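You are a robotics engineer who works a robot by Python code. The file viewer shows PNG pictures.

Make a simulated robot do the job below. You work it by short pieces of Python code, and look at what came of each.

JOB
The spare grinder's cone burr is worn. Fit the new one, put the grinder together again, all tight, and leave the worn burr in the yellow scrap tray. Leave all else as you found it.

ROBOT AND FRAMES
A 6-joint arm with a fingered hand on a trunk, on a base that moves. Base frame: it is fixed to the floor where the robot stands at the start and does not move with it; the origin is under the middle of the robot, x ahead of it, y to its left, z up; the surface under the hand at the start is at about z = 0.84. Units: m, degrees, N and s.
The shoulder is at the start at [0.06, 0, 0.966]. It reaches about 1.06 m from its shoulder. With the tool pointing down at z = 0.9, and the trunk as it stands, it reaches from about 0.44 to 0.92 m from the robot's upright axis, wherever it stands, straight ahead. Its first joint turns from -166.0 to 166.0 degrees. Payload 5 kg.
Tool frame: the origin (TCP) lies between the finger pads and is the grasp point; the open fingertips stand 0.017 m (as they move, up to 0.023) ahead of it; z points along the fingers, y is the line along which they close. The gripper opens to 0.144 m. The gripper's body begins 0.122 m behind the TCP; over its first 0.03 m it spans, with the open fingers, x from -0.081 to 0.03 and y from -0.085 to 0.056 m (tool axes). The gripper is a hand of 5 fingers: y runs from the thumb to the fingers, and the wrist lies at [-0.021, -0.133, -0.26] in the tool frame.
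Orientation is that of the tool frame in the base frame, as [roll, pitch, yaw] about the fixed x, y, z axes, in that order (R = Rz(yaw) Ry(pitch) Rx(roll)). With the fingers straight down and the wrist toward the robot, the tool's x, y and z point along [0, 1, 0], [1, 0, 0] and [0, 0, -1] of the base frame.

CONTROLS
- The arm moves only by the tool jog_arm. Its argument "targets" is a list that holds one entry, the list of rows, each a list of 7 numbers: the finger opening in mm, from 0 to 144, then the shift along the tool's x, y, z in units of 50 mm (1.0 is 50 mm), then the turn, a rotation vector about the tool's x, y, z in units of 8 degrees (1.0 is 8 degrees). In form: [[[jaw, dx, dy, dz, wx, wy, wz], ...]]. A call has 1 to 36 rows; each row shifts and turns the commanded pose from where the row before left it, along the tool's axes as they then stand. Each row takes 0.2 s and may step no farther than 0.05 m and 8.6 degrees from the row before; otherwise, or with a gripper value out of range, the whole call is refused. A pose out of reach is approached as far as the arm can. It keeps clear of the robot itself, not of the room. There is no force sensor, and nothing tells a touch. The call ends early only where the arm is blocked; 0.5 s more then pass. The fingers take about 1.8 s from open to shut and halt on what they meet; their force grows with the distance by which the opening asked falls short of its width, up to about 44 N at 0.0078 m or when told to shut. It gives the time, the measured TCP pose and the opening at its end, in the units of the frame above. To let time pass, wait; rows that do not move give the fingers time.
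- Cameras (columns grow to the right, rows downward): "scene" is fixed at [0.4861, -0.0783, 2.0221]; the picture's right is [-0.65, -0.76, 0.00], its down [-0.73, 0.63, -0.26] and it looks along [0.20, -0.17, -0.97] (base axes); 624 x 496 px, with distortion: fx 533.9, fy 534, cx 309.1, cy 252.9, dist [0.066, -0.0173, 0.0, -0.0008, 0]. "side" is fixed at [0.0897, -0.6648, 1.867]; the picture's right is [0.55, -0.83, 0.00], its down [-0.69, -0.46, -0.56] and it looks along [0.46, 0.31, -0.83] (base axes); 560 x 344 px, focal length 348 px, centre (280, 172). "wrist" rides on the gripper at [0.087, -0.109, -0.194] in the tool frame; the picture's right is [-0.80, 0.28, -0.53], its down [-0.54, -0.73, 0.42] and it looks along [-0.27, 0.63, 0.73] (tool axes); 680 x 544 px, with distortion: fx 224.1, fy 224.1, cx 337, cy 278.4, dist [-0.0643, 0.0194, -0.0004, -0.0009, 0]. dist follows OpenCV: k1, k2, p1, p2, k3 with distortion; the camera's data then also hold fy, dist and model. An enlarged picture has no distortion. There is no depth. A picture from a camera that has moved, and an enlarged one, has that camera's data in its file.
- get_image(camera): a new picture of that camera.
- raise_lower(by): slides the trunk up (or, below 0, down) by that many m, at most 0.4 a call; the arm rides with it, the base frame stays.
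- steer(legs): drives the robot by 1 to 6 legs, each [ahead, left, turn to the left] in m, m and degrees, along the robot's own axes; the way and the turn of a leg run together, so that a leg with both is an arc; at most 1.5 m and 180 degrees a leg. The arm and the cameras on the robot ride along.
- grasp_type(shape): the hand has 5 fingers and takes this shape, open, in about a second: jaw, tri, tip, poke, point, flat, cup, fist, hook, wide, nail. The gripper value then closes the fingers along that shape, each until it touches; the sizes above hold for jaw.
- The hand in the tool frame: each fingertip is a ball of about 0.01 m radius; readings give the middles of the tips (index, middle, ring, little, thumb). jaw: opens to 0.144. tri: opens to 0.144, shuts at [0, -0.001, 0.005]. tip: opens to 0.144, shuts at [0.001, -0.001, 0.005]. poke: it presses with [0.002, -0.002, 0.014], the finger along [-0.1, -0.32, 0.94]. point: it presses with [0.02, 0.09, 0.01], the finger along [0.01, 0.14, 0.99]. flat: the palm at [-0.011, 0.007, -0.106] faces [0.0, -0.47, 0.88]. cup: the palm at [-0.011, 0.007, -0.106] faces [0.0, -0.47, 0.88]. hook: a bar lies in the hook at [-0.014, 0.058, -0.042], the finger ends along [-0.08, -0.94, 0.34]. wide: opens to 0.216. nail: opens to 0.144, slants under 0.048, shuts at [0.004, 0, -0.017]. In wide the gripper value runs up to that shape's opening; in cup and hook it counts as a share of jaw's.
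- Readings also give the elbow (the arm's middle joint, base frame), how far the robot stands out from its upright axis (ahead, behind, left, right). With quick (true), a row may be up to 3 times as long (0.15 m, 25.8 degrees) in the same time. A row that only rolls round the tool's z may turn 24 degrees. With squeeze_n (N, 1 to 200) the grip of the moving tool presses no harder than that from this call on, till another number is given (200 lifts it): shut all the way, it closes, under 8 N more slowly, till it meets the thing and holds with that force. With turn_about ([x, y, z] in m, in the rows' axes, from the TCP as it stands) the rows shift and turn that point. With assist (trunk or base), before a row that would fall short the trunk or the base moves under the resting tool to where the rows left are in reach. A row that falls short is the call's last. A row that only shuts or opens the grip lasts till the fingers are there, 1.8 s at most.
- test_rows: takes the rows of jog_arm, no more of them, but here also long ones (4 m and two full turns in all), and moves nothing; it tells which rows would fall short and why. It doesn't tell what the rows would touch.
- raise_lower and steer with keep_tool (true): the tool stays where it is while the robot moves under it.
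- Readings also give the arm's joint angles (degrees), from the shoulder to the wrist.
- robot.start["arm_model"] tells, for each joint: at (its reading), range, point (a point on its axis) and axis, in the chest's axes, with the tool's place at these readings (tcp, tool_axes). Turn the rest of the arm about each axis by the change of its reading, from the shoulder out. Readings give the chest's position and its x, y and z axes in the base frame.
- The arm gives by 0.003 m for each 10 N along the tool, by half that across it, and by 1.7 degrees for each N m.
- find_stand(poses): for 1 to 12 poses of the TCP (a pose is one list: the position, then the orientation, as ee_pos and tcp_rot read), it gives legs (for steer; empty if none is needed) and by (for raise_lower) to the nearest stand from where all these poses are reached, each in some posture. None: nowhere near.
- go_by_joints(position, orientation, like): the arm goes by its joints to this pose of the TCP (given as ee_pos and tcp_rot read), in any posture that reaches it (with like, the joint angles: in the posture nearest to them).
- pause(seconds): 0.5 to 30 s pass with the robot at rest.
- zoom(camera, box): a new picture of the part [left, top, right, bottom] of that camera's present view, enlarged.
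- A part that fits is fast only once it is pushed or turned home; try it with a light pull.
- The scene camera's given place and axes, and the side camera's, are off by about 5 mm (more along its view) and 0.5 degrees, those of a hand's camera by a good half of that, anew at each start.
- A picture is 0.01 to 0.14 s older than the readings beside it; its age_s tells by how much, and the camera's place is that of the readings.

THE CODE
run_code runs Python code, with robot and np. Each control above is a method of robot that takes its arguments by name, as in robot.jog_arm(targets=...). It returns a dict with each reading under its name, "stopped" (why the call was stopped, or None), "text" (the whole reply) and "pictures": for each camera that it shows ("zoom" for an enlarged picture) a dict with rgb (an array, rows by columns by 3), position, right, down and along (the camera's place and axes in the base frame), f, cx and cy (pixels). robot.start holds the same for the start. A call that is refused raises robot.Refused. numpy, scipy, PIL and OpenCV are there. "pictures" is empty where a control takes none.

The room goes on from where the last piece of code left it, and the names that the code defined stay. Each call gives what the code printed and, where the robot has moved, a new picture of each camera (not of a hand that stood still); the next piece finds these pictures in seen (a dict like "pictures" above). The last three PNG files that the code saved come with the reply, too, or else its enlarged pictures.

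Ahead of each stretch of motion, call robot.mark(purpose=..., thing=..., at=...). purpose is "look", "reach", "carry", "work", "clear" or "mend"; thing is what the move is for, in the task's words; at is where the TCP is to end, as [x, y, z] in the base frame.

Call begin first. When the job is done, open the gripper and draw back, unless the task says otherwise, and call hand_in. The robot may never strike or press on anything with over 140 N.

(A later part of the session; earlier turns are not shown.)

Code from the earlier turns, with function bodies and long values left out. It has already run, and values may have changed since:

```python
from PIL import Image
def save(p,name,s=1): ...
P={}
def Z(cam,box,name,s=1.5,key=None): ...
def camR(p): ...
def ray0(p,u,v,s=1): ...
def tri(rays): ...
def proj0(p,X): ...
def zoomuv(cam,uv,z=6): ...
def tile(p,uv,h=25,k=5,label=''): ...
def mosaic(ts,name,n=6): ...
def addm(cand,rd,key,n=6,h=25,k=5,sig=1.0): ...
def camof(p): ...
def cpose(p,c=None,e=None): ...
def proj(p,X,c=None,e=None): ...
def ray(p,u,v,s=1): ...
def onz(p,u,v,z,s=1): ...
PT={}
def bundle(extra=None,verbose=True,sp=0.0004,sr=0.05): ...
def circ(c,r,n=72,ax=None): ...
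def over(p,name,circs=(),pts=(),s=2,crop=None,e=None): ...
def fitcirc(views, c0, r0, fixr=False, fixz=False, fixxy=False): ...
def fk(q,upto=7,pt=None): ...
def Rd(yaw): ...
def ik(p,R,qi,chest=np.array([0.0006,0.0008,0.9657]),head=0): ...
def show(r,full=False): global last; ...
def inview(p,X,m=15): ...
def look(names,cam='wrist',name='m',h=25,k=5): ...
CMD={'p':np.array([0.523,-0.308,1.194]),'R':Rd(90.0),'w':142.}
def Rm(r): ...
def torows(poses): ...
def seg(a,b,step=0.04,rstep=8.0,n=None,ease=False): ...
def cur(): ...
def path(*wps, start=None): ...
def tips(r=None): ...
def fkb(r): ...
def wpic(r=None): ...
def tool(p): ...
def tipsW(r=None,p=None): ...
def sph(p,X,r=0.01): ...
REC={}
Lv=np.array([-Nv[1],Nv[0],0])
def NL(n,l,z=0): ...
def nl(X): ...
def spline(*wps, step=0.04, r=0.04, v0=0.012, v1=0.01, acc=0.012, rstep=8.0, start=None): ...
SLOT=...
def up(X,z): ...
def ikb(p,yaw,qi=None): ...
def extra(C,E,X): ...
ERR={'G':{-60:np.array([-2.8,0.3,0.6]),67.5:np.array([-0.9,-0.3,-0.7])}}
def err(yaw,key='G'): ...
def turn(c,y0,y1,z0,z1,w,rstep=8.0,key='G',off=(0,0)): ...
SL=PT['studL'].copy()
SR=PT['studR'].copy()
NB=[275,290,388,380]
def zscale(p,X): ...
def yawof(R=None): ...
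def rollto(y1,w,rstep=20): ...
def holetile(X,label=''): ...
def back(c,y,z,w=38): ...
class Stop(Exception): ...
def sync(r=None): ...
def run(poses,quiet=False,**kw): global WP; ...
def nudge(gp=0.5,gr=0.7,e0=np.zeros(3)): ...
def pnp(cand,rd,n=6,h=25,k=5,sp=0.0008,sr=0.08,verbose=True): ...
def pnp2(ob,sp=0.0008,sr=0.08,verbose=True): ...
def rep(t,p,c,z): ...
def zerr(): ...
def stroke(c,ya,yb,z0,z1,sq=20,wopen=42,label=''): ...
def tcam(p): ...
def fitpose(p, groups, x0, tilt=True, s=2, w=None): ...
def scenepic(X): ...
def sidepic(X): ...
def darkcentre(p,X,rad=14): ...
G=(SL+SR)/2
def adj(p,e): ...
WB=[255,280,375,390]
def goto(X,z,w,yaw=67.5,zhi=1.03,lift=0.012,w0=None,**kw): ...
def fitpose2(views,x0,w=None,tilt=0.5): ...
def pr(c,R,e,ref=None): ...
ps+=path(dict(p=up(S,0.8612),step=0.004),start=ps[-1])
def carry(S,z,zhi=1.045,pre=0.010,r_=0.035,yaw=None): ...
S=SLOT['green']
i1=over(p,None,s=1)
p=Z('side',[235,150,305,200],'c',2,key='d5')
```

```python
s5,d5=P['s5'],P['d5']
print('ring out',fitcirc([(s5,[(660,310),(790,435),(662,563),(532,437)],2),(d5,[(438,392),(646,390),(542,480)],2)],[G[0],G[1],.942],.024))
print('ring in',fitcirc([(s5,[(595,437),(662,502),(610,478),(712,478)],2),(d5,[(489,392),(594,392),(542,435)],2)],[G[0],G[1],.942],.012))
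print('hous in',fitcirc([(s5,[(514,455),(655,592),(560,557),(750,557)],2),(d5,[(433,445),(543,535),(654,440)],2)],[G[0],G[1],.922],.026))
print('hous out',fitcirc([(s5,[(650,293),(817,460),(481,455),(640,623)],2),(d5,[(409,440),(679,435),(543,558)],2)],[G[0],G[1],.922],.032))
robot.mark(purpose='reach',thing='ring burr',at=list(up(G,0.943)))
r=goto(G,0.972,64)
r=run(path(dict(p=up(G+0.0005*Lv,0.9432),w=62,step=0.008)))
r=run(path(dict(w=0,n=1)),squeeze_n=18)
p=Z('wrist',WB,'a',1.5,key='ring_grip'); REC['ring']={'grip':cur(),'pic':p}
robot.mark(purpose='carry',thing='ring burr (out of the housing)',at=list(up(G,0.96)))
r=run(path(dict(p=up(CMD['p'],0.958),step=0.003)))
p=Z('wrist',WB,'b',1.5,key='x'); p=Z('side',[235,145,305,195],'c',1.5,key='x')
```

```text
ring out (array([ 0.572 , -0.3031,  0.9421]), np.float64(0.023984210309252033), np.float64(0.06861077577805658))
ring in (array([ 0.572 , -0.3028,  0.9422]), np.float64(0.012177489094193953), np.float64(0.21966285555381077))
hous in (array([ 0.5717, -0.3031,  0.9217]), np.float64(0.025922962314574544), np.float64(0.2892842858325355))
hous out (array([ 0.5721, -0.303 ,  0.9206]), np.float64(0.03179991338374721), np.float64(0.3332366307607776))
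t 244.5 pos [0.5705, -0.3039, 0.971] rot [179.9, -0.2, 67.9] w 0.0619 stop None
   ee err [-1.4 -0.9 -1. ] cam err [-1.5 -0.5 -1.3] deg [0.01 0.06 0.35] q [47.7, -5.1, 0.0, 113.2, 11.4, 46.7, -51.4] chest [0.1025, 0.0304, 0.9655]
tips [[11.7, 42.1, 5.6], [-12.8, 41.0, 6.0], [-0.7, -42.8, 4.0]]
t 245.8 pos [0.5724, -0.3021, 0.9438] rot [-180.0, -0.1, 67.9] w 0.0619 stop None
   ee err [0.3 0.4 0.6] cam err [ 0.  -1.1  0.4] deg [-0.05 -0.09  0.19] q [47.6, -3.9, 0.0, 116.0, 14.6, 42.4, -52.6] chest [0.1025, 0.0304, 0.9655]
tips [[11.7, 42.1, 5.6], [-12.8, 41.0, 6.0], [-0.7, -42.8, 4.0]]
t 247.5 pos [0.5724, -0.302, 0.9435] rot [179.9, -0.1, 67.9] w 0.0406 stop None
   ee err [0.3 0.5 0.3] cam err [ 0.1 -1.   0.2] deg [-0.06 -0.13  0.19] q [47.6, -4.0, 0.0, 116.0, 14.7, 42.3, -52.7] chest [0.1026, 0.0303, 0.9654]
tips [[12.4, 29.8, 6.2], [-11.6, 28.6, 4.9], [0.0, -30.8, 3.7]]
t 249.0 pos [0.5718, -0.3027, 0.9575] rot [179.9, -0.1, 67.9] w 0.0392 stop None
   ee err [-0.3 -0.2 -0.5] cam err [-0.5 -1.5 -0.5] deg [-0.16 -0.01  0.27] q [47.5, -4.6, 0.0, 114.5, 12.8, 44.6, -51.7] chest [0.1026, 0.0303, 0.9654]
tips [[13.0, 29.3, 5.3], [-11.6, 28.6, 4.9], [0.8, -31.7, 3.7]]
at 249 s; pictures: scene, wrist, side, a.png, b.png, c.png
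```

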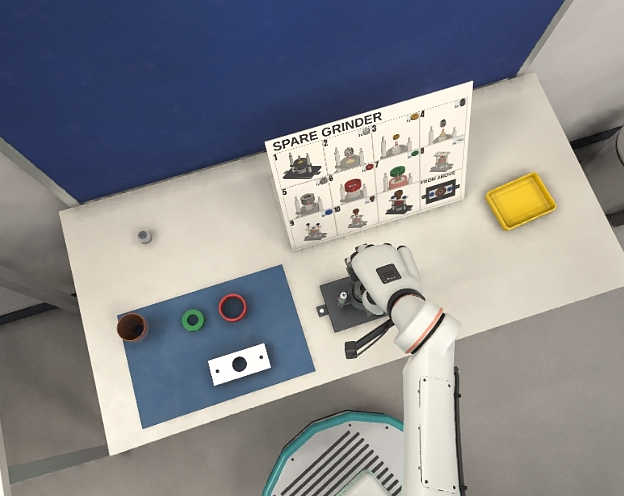

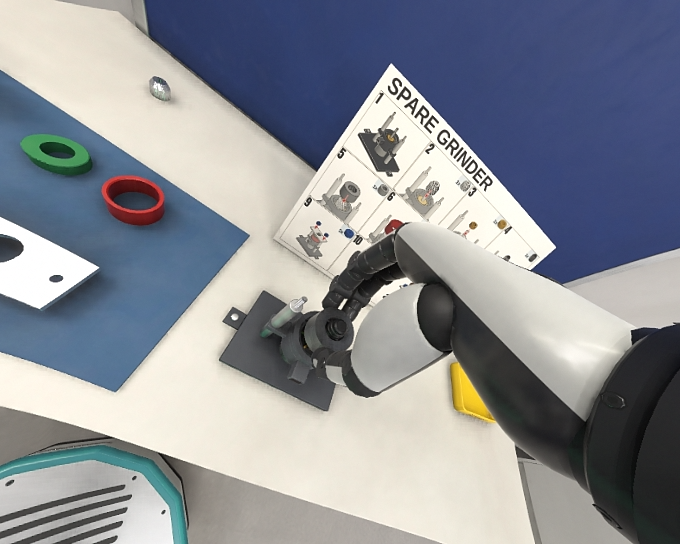

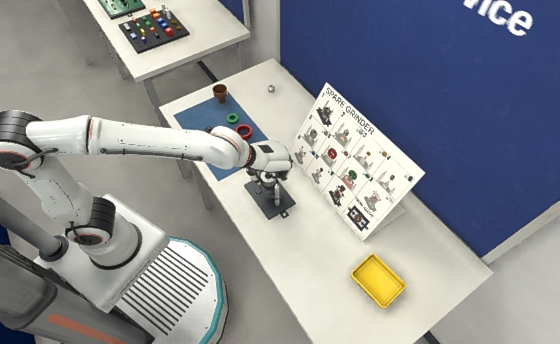

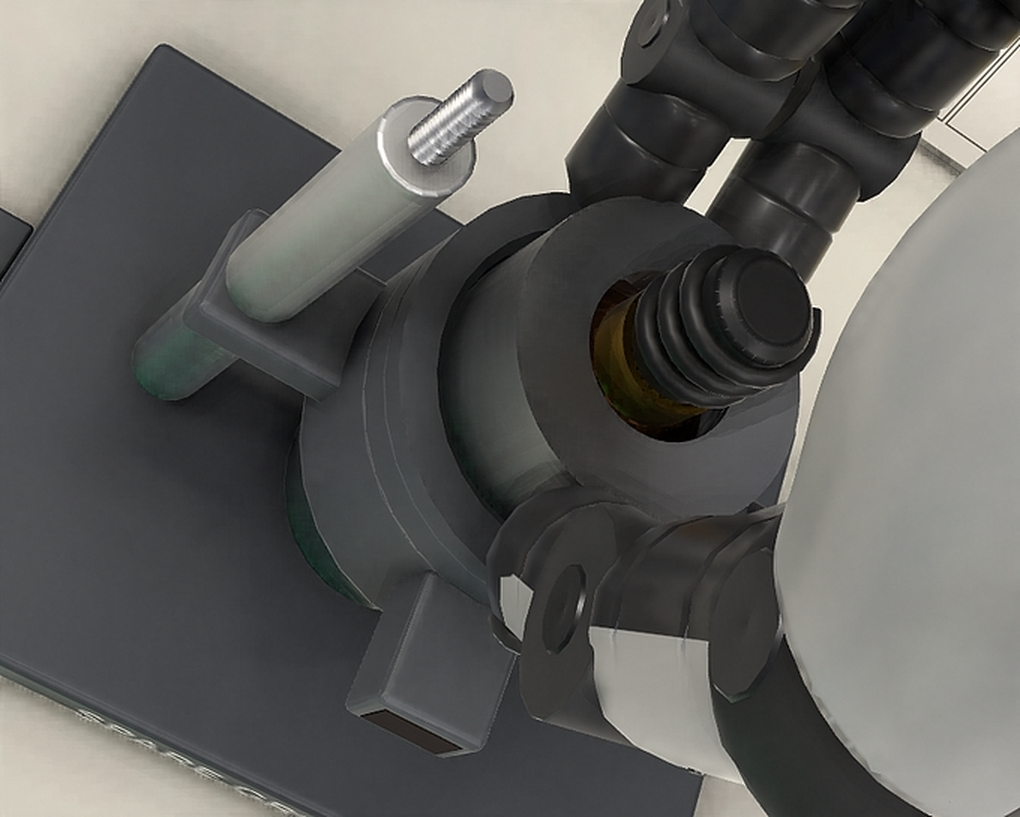

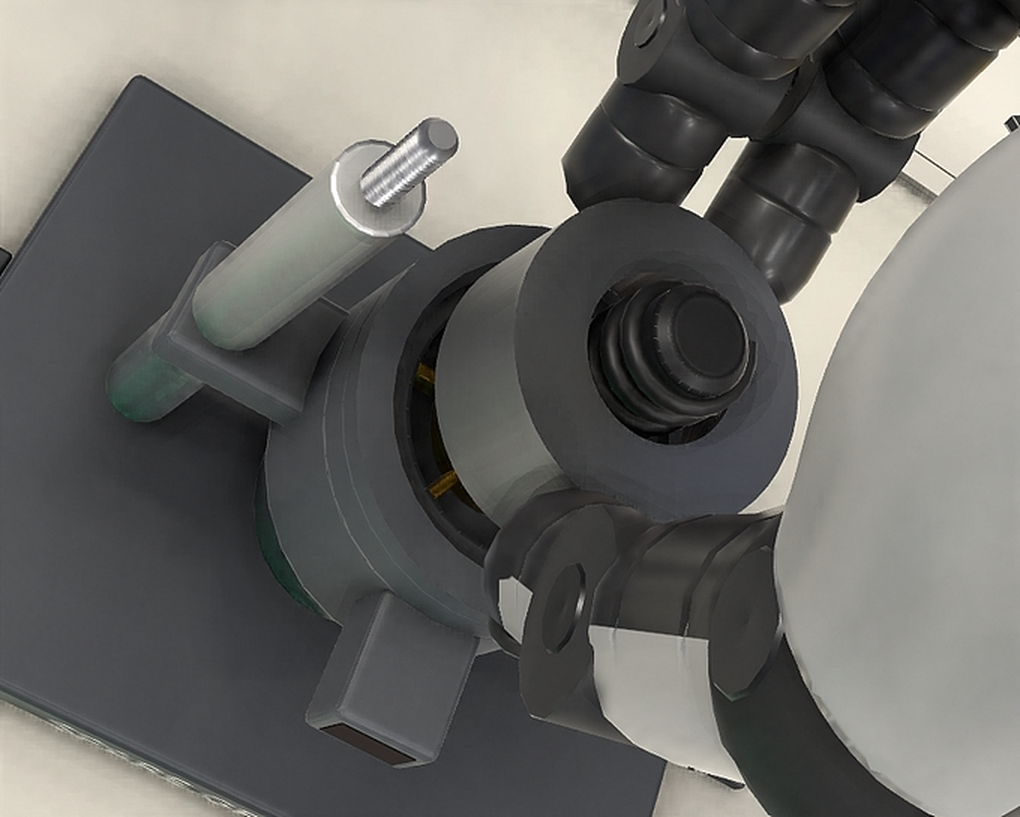

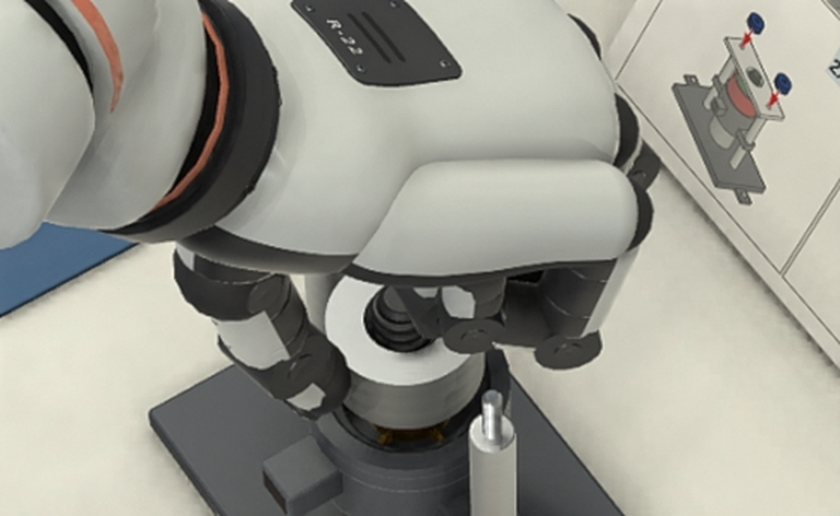

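```python
p=Z('wrist',WB,None,key='x'); q=tcam(p)
c,R,e=fitpose2([(q,1.5,[(.024,0,[(640,198),(550,230),(515,320),(525,410),(560,470),(799,395),(770,490),(780,310)]),(.0122,0,[(587,345),(668,445),(620,420),(625,275)])])],np.array([0,0,-0.001]),tilt=0.02); print(c,R[:,2],e)
print(fitcirc([(q,[(436,400),(442,445),(465,492),(495,525),(440,335)],1.5)],[c[0],c[1],-0.027],.024,fixxy=True,fixr=True))
S=SLOT['ring']
robot.mark(purpose='carry',thing='ring burr (to the mat)',at=list(up(S,0.867)))
ps=path(dict(p=up(CMD['p']+0.0007*Lv,1.0),step=0.006))
ps+=spline((up(CMD['p'],1.05),),(up(S,1.0),),(up(S,0.876),),start=ps[-1],r=0.035,step=0.035)
r=run(ps)
p=Z('wrist',WB,'a',1,key='x')
p=Z('scene',[310,250,414,340],'b',2,key='s6')
p=Z('side',[245,157,295,193],'c',2,key='d6')
```

```text
[0.0019 0.0017 0.0032] [-0.0135 -0.0314  0.9994] 0.44399104618524604
(array([ 0.0019,  0.0017, -0.0208]), 0.024, np.float64(0.29285861010502207))
t 253.4 pos [0.7045, -0.1535, 0.8758] rot [-180.0, -0.1, 67.9] w 0.0392 stop None
   ee err [-0.4 -0.1 -0.2] cam err [0.4 0.3 0.7] deg [-0.01  0.08  0.3 ] q [20.5, 4.4, 0.0, 116.8, -9.4, 25.4, -2.2] chest [0.103, 0.0306, 0.9655]
tips [[13.0, 29.3, 5.3], [-11.6, 28.6, 4.9], [0.8, -31.7, 3.7]]
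at 253 s; pictures: scene, wrist, side, a.png, b.png, c.png
```

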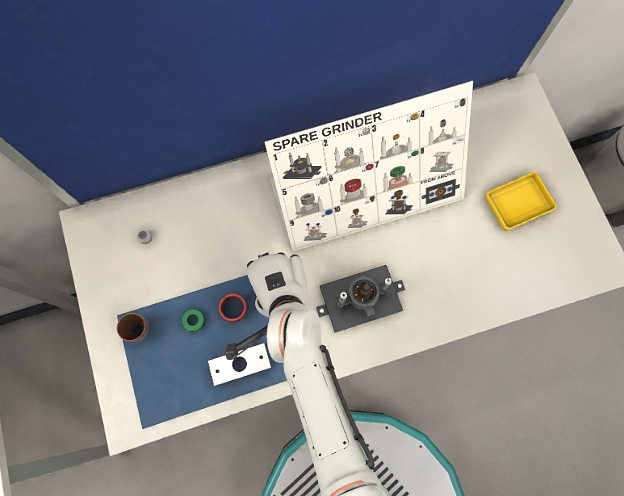

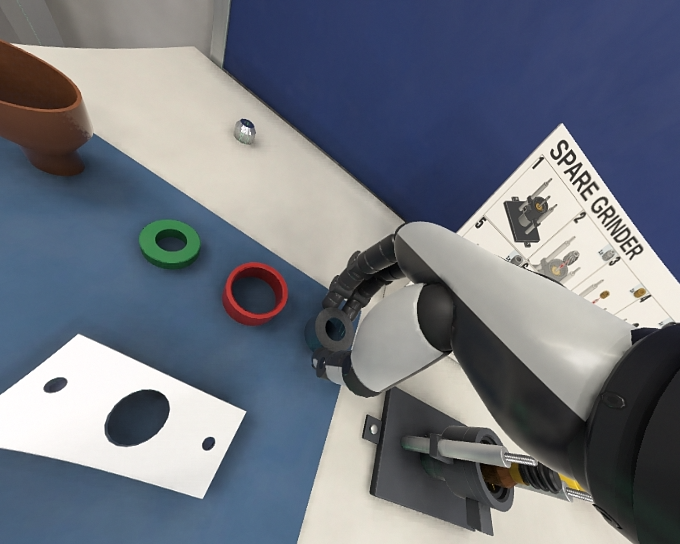

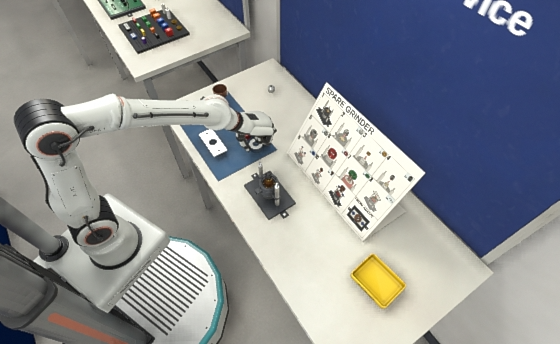

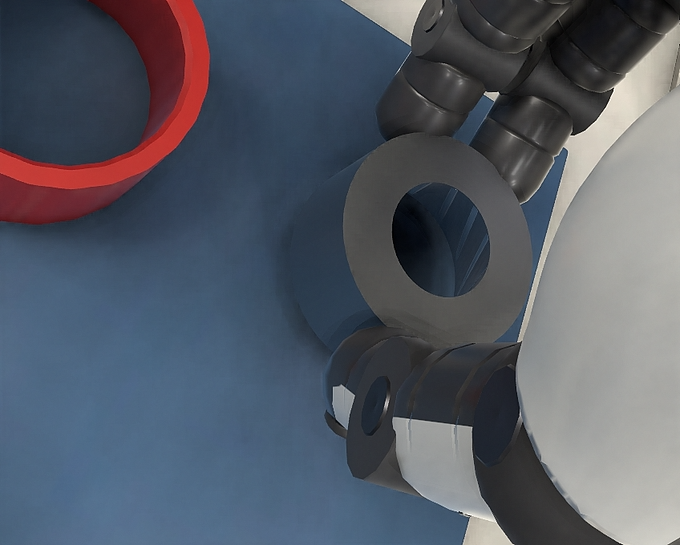

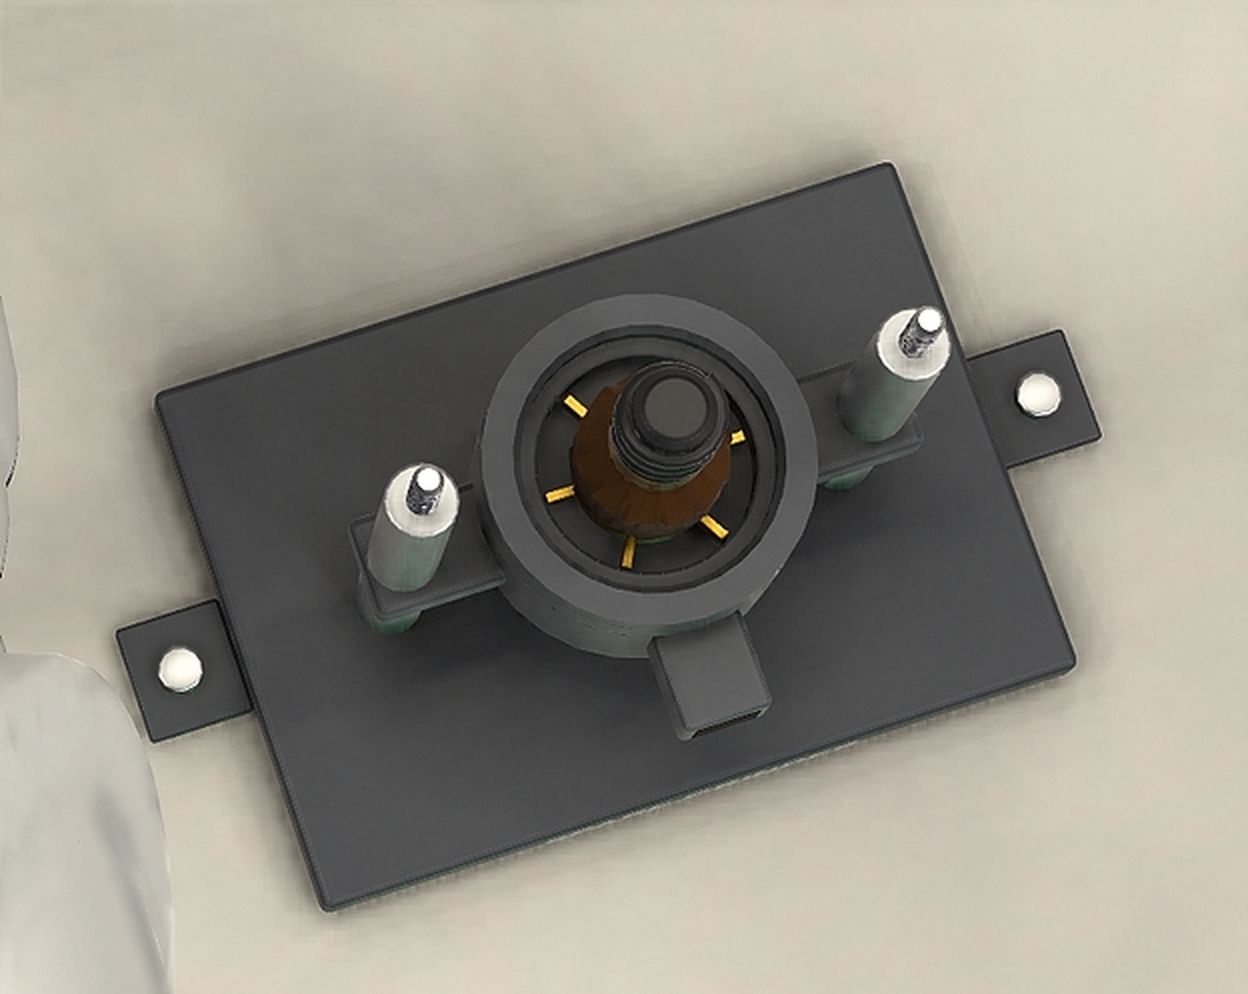

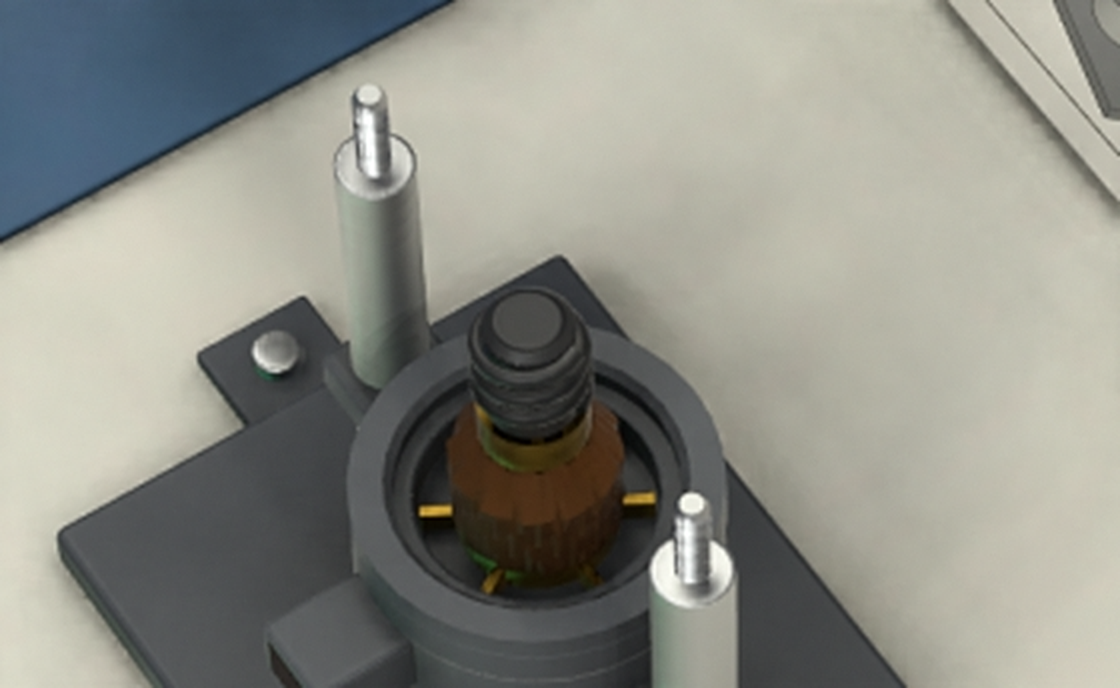

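```python
S=SLOT['ring']
r=run(path(dict(p=up(S,0.8645),step=0.004)))
robot.mark(purpose='clear',thing='ring burr',at=list(up(S,0.9)))
r=run(path(dict(w=46,n=1),dict(w=62,n=1))); REC['ring'].update(put=cur())
p=zoomuv('wrist',proj(WP,up(G,0.94))); P['stack']=p; over(p,'a',pts=[SL,SR,up(G,.9689),up(SL,.956)],s=2)
cand=look(['studL','studR','boltL','mBR','bFL','burr'])
```

```text
t 254.4 pos [0.7047, -0.1532, 0.8682] rot [180.0, 0.0, 67.8] w 0.0392 stop None
   ee err [-0.2  0.2  3.7] cam err [0.3 0.5 1.9] deg [-0.06  0.06  0.25] q [20.5, 5.1, 0.0, 117.3, -9.0, 23.9, -1.8] chest [0.1027, 0.0309, 0.9656]
tips [[12.7, 27.9, 5.1], [-11.6, 28.6, 4.9], [0.8, -31.7, 3.7]]
t 256.1 pos [0.7039, -0.1531, 0.8643] rot [180.0, -0.1, 67.6] w 0.0624 stop None
   ee err [-1.   0.3 -0.2] cam err [-0.3 -2.9  0.4] deg [-0.18  0.08  0.22] q [20.6, 5.2, 0.0, 117.6, -9.0, 23.5, -1.7] chest [0.1029, 0.0307, 0.9655]
tips [[12.1, 40.9, 5.5], [-11.1, 41.3, 5.4], [-0.5, -43.2, 4.8]]
at 256 s; pictures: scene, wrist, side, a.png, m.png
```

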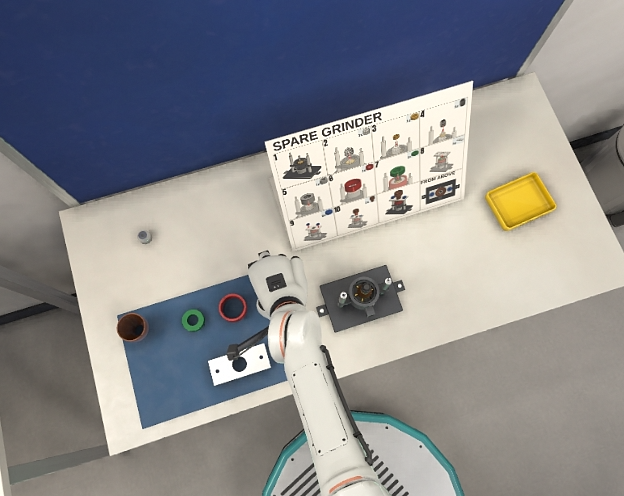

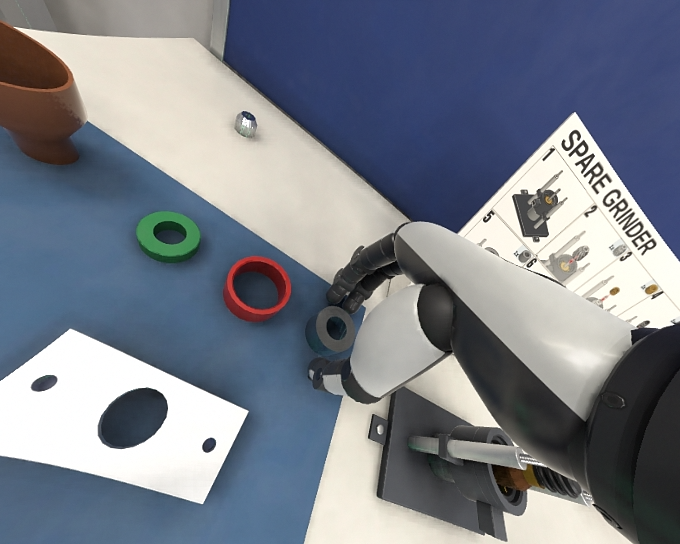

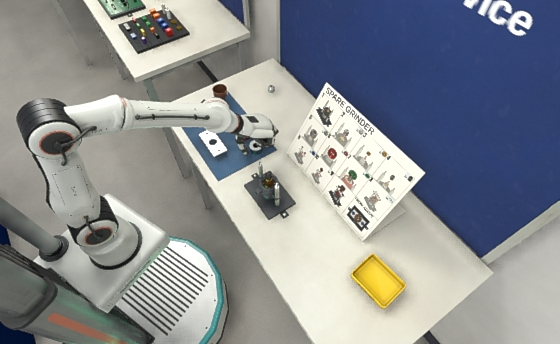

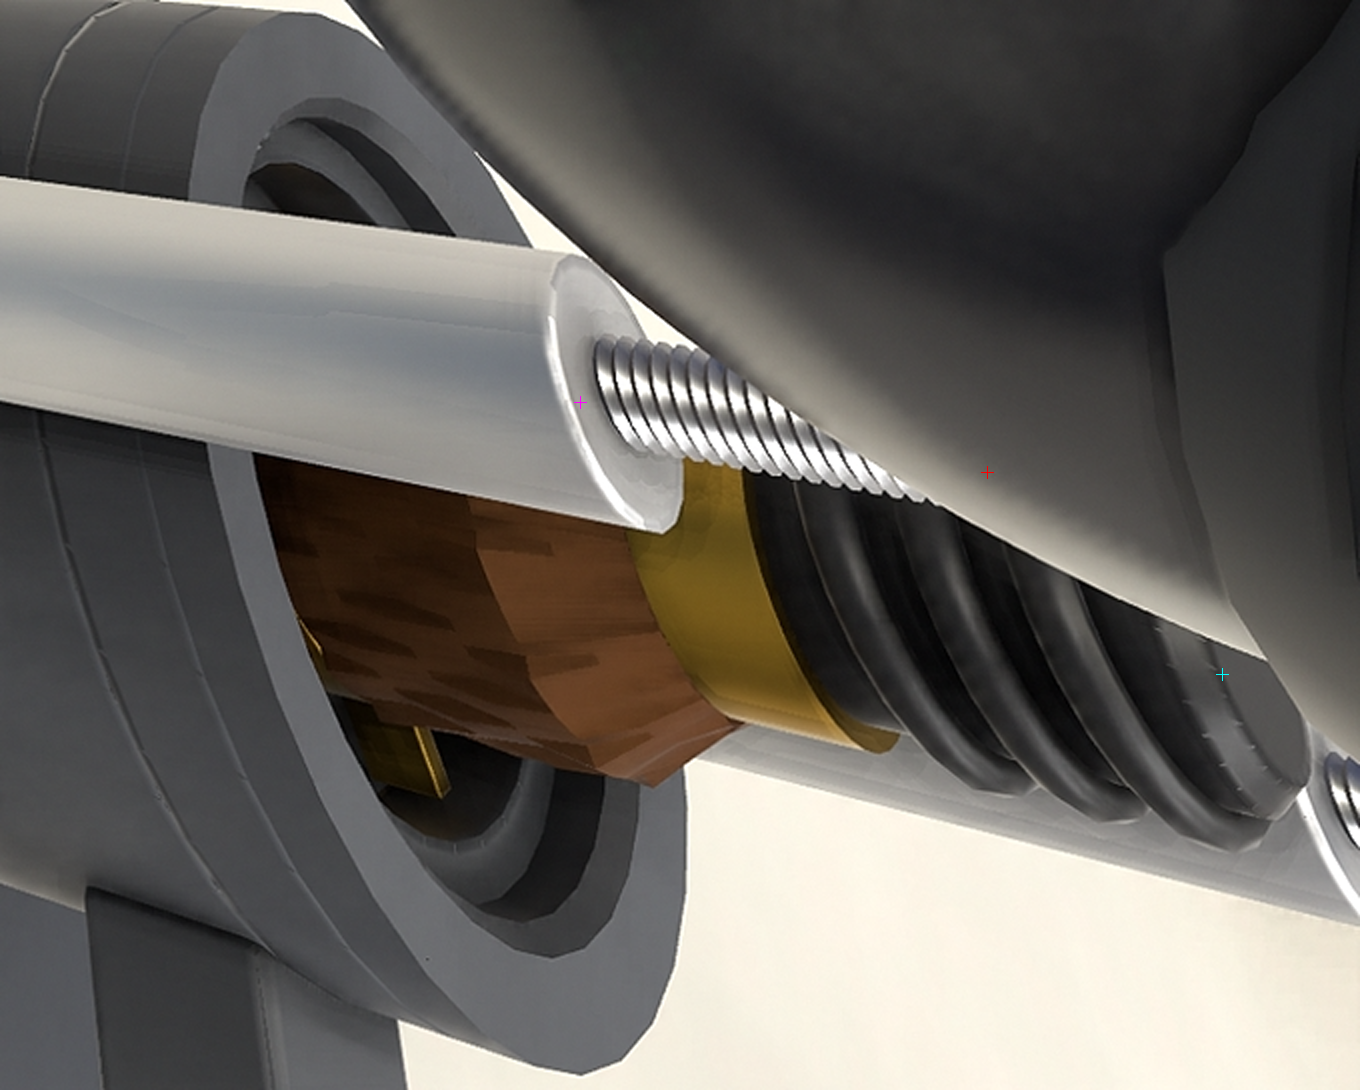

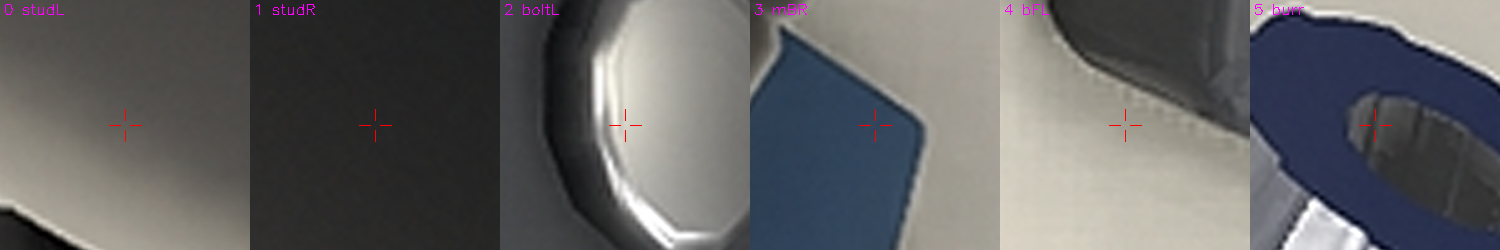

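```python
PT['postL']=up(SL,0.956)
ob=[('postL',P['stack'],(np.array([615,392])+.5)/2-.5)]
for i,uv in [(2,(686,105)),(3,(927,120)),(5,(1438,162))]:
    ob.append((cand[i][0],cand[i][2],cand[i][3]+(np.array(uv)-[i*250+125,125])/5))
e,_,_=pnp2(ob,sp=0.002); pa=adj(P['stack'],e); s6,d6=P['s6'],P['d6']
g=[G[0],G[1]]
print('spacer bot',fitcirc([(pa,[(630,545),(655,620),(710,700),(740,722)],2),(d6,[(535,472),(490,455),(580,455)],2)],g+[.936],.009,fixxy=True))
print('spacer top',fitcirc([(pa,[(745,480),(765,580),(810,690),(880,752),(898,738)],2)],g+[.943],.009,fixxy=True))
print('shoulder',fitcirc([(pa,[(468,500),(480,560),(520,660),(570,735),(650,787)],2),(d6,[(448,450),(623,445),(535,526)],2),(s6,[(570,455),(732,455),(650,530)],2)],g+[.926],.015,fixxy=True))
print('hous in',fitcirc([(pa,[(330,98),(255,160),(550,956),(637,830),(265,510)],2)],g+[.922],.026,fixxy=True))
print('step',fitcirc([(pa,[(280,163),(460,850),(520,770)],2),(s6,[(535,470),(655,574),(757,470)],2)],g+[.918],.021,fixxy=True))
print('feed top',fitcirc([(s6,[(644,408),(704,408),(674,378),(674,438)],2),(d6,[(493,320),(566,320),(530,351)],2)],g+[.969],.006))
over(pa,'a',[(up(G,.969),.0058),(up(G,.967),.008),(up(G,.9435),.0095),(up(G,.9355),.0095),(up(G,.96),.011),(up(G,.922),.026)],s=2)
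```

```text
pnp res 1.58 e [-1.28  1.38 -0.52] [ 0.21 -0.14  0.13] tool [ 0.7041 -0.1541  0.8641] err [-0.83 -0.67 -0.42] [ 0.03 -0.06  0.35]
spacer bot (array([ 0.5719, -0.303 ,  0.9377]), np.float64(0.009444117251869822), np.float64(0.3681281783152451))
spacer top (array([ 0.5719, -0.303 ,  0.9456]), np.float64(0.009206742304826765), np.float64(0.2759109311342538))
shoulder (array([ 0.5719, -0.303 ,  0.9298]), np.float64(0.014925391556376122), np.float64(1.0015164134648085))
hous in (array([ 0.5719, -0.303 ,  0.9206]), np.float64(0.025739769307611866), np.float64(0.25819019253799785))
step (array([ 0.5719, -0.303 ,  0.9153]), np.float64(0.021173789903495988), np.float64(0.18290192895544996))
feed top (array([ 0.5721, -0.3029,  0.968 ]), np.float64(0.00566896034960349), np.float64(0.3431489783040946))
at 256 s; pictures: a.png
```

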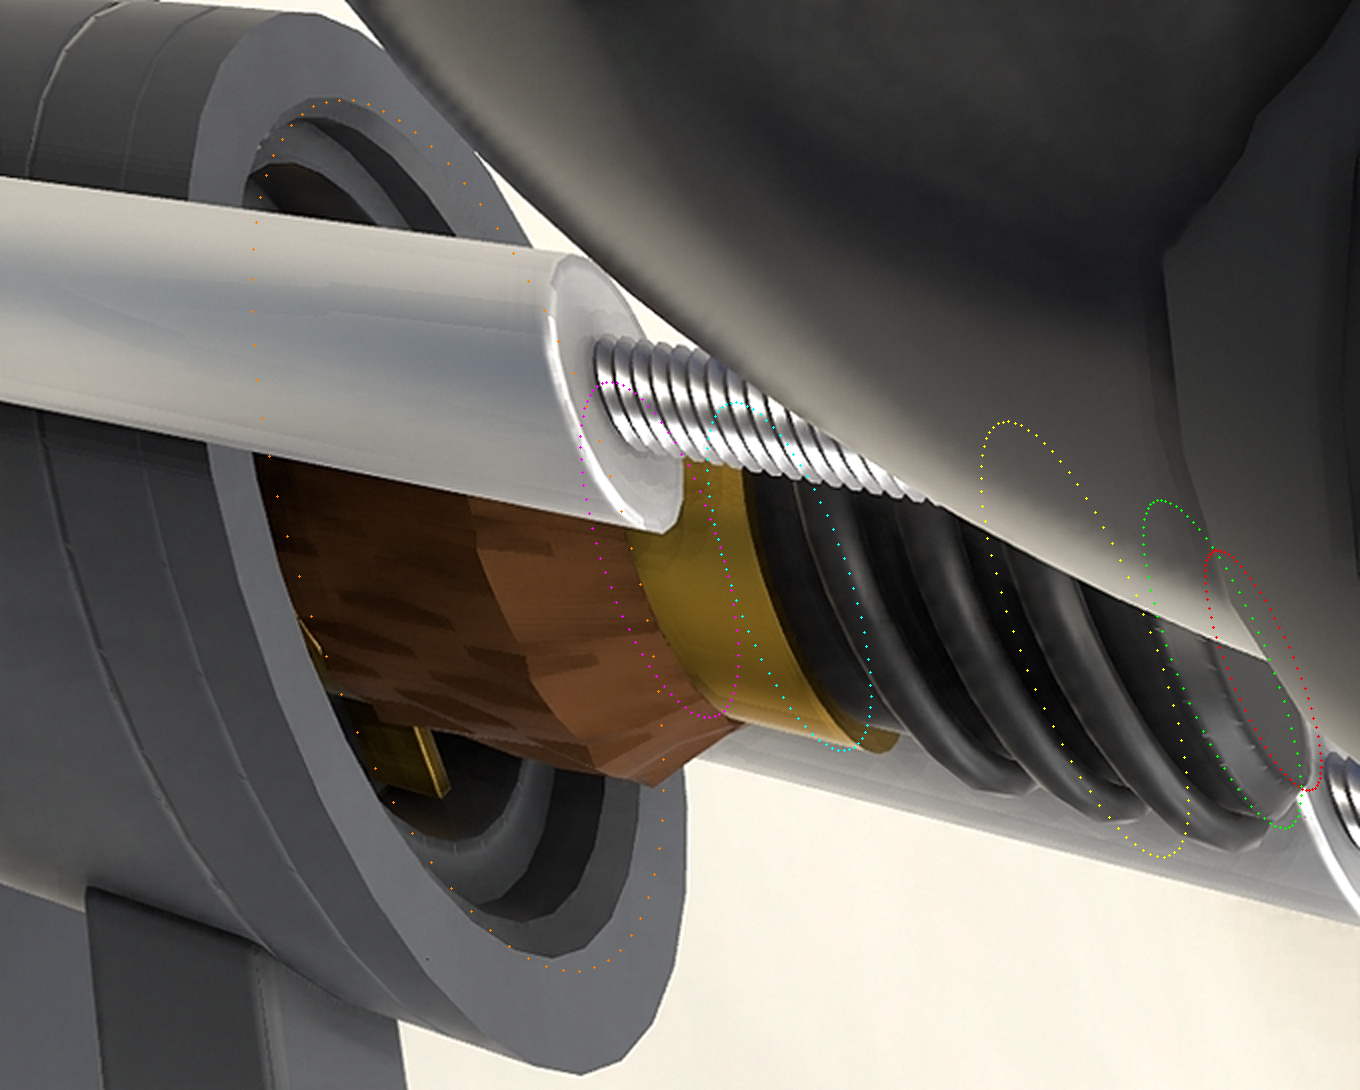

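```python
def onx(q,u,v,x,s=2):
    o,d=ray(q,u,v,s); X=o+d*(x-o[0])/d[0]; return (np.array([X[0],-X[1],-X[2]])*1000).round(1)
q=tcam(P['nutL_hand'])
for x in [.021,.023]: print('index joint',onx(q,668,35,x),'disc edge',onx(q,615,85,x),onx(q,650,125,x),onx(q,715,20,x))
for x in [.010,.012]: print('thumb joint',onx(q,632,722,x),'edge',onx(q,588,890,x),onx(q,567,790,x),onx(q,685,567,x),'2nd',onx(q,880,800,x+.002))
print('index nail corner',onx(q,524,258,.017),onx(q,612,112,.019),'thumb nail',onx(q,522,755,.005),onx(q,565,810,.005))
save(P['nutL_hand'],'a.png',1.5)
p=sidepic(CMD['p']+[0,0,0.02]); over(p,'b',[sph(p,X) for X in tipsW()],s=2); P['x']=p
p=Z('wrist',[290,220,410,316],'c',2,key='y')
```

```text
index joint [21.  34.4 -2. ] disc edge [21.  32.5  6.8] [21.  21.8 -6.3] [ 21.   31.1 -12.2]
index joint [23.  30.3 -7.6] disc edge [23.  28.5  0.9] [ 23.   18.1 -11.8] [ 23.   27.1 -17.5]
thumb joint [ 10.  -32.7 -19. ] edge [ 10.  -45.8 -20.9] [ 10.  -36.7 -11.7] [ 10.  -19.9 -19.2] 2nd [ 12.  -46.9 -60.3]
thumb joint [ 12.  -34.5 -23.4] edge [ 12.  -47.3 -25.2] [ 12.  -38.4 -16.3] [ 12.  -22.1 -23.6] 2nd [ 14.  -48.5 -63.7]
index nail corner [17.  21.7 24.5] [19.  32.2 10.4] thumb nail [  5.  -27.1  11. ] [  5.  -34.1  -1.2]
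at 256 s; pictures: a.png, b.png, c.png
```

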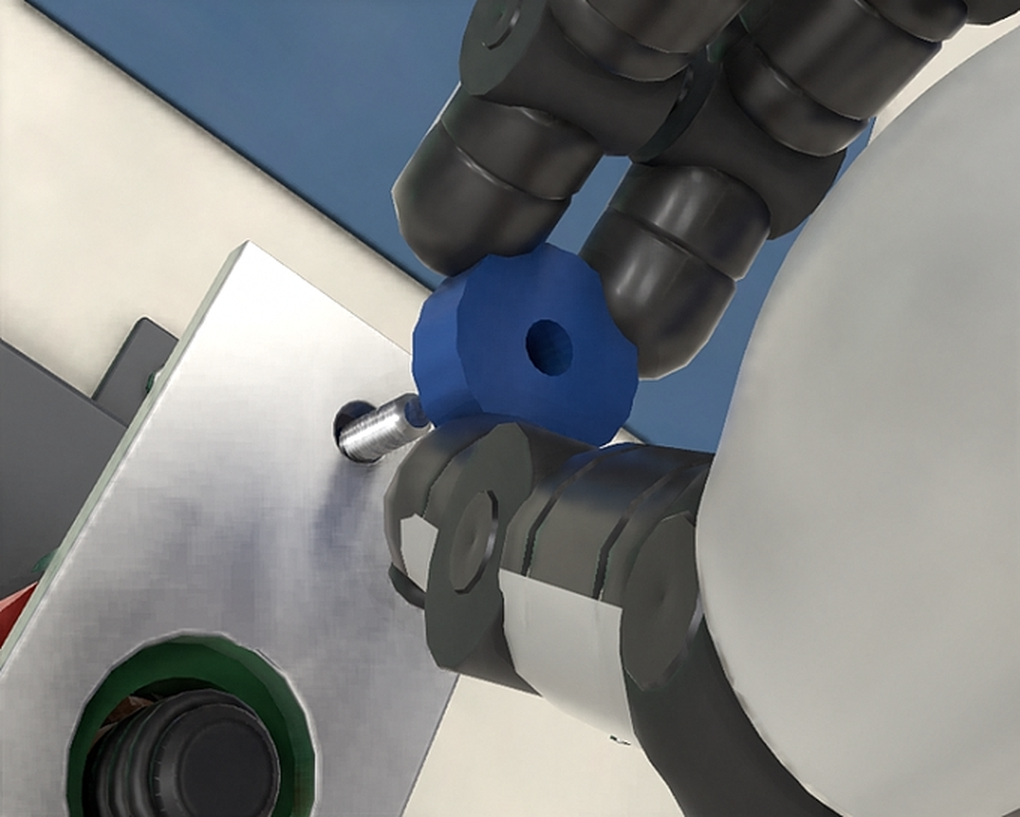

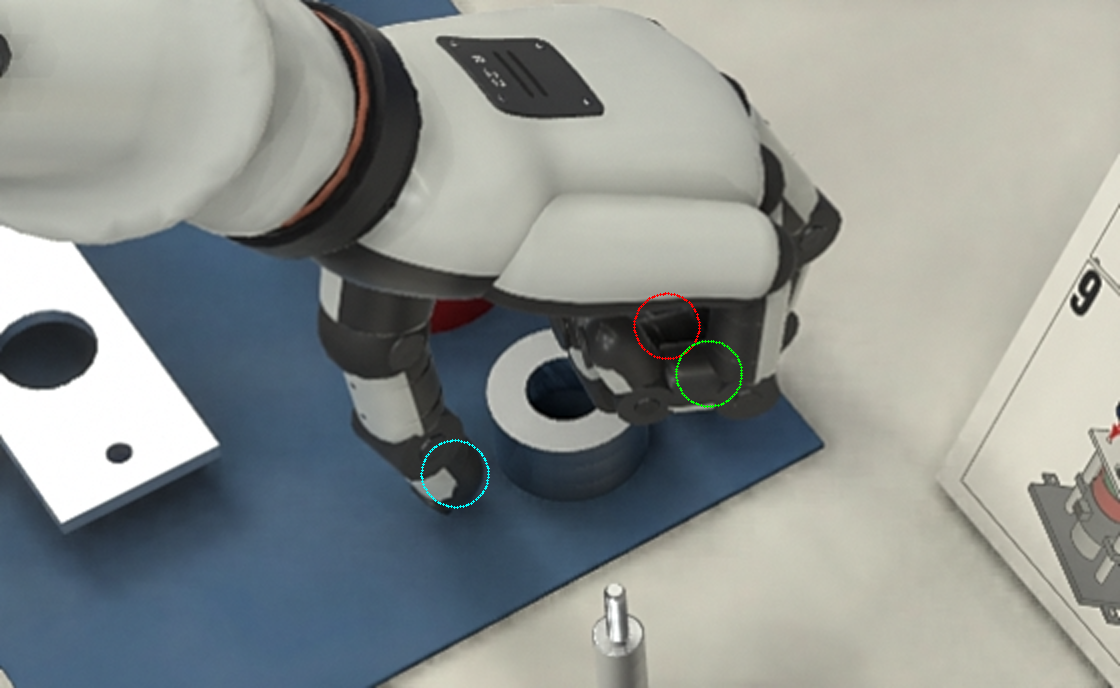

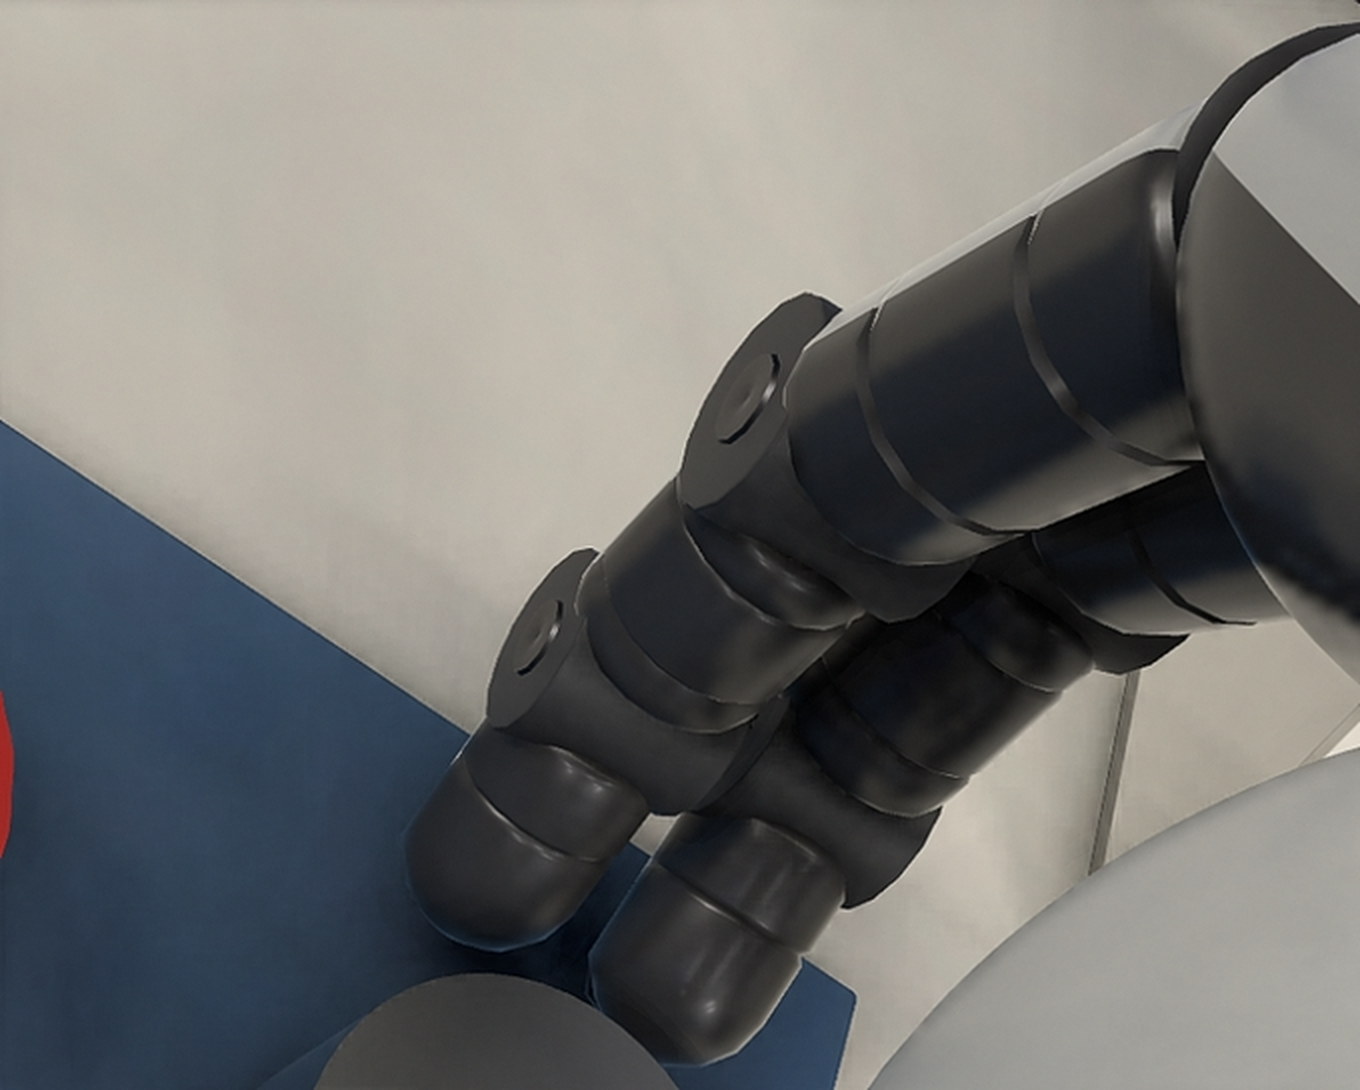

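```python
ERR['G']={-78:np.array([-1.0,0.5,0.3]),0:np.array([-0.3,0.2,0.2]),67.5:np.array([0,-0.5,0.]),160:np.array([-0.3,0.,0.])}
OFF=(0,-0.001)
def at(c,y,z,off=OFF): return up(c,z)-err(y)-Rd(y)@[off[0],off[1],0]
robot.mark(purpose='reach',thing='black feed nut',at=list(up(G,0.9685)))
ps=path(dict(p=CMD['p']+[0,0,0.018],step=0.006))
ps+=spline((up(CMD['p'],1.0),50,50),(up(G,1.05)+0.04*Lv,-30,36),(at(G,-78,1.02),-72,30),(at(G,-78,0.995),-78,30),start=ps[-1],r=0.05,rstep=8.3)
r=run(ps)
r=run(path(dict(p=at(G,-78,0.984),step=0.004)))
PT['feed']=up(G,0.9685)
cand=look(['studL','studR','boltL','boltR','mFR','feed'],h=35,k=4)
p=Z('wrist',NB,None,key='x'); over(p,'a',[(up(G,.9685),.0058)],s=1.5)
```

```text
t 261.2 pos [0.5731, -0.3045, 0.9938] rot [179.9, 0.1, -78.1] w 0.0314 stop None
   ee err [ 1.1 -0.8 -0.9] cam err [-0.4  0.6 -0.1] deg [ 0.02  0.16 -0.13] q [28.1, 26.6, 0.0, 70.2, -82.2, 144.8, 79.1] chest [0.1033, 0.0303, 0.9659]
tips [[12.2, 24.7, 6.0], [-12.0, 25.6, 5.2], [0.1, -25.4, 3.5]]
t 262.1 pos [0.5717, -0.3042, 0.9827] rot [179.8, 0.0, -77.9] w 0.0314 stop None
   ee err [-0.3 -0.5 -1. ] cam err [-0.9 -0.9 -1.2] deg [-0.07  0.15  0.02] q [28.2, 26.7, 0.0, 71.6, -79.8, 141.9, 81.9] chest [0.1032, 0.0303, 0.9659]
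tips [[12.2, 24.7, 6.0], [-12.0, 25.6, 5.2], [0.1, -25.4, 3.5]]
at 262 s; pictures: scene, wrist, side, m.png, a.png
```

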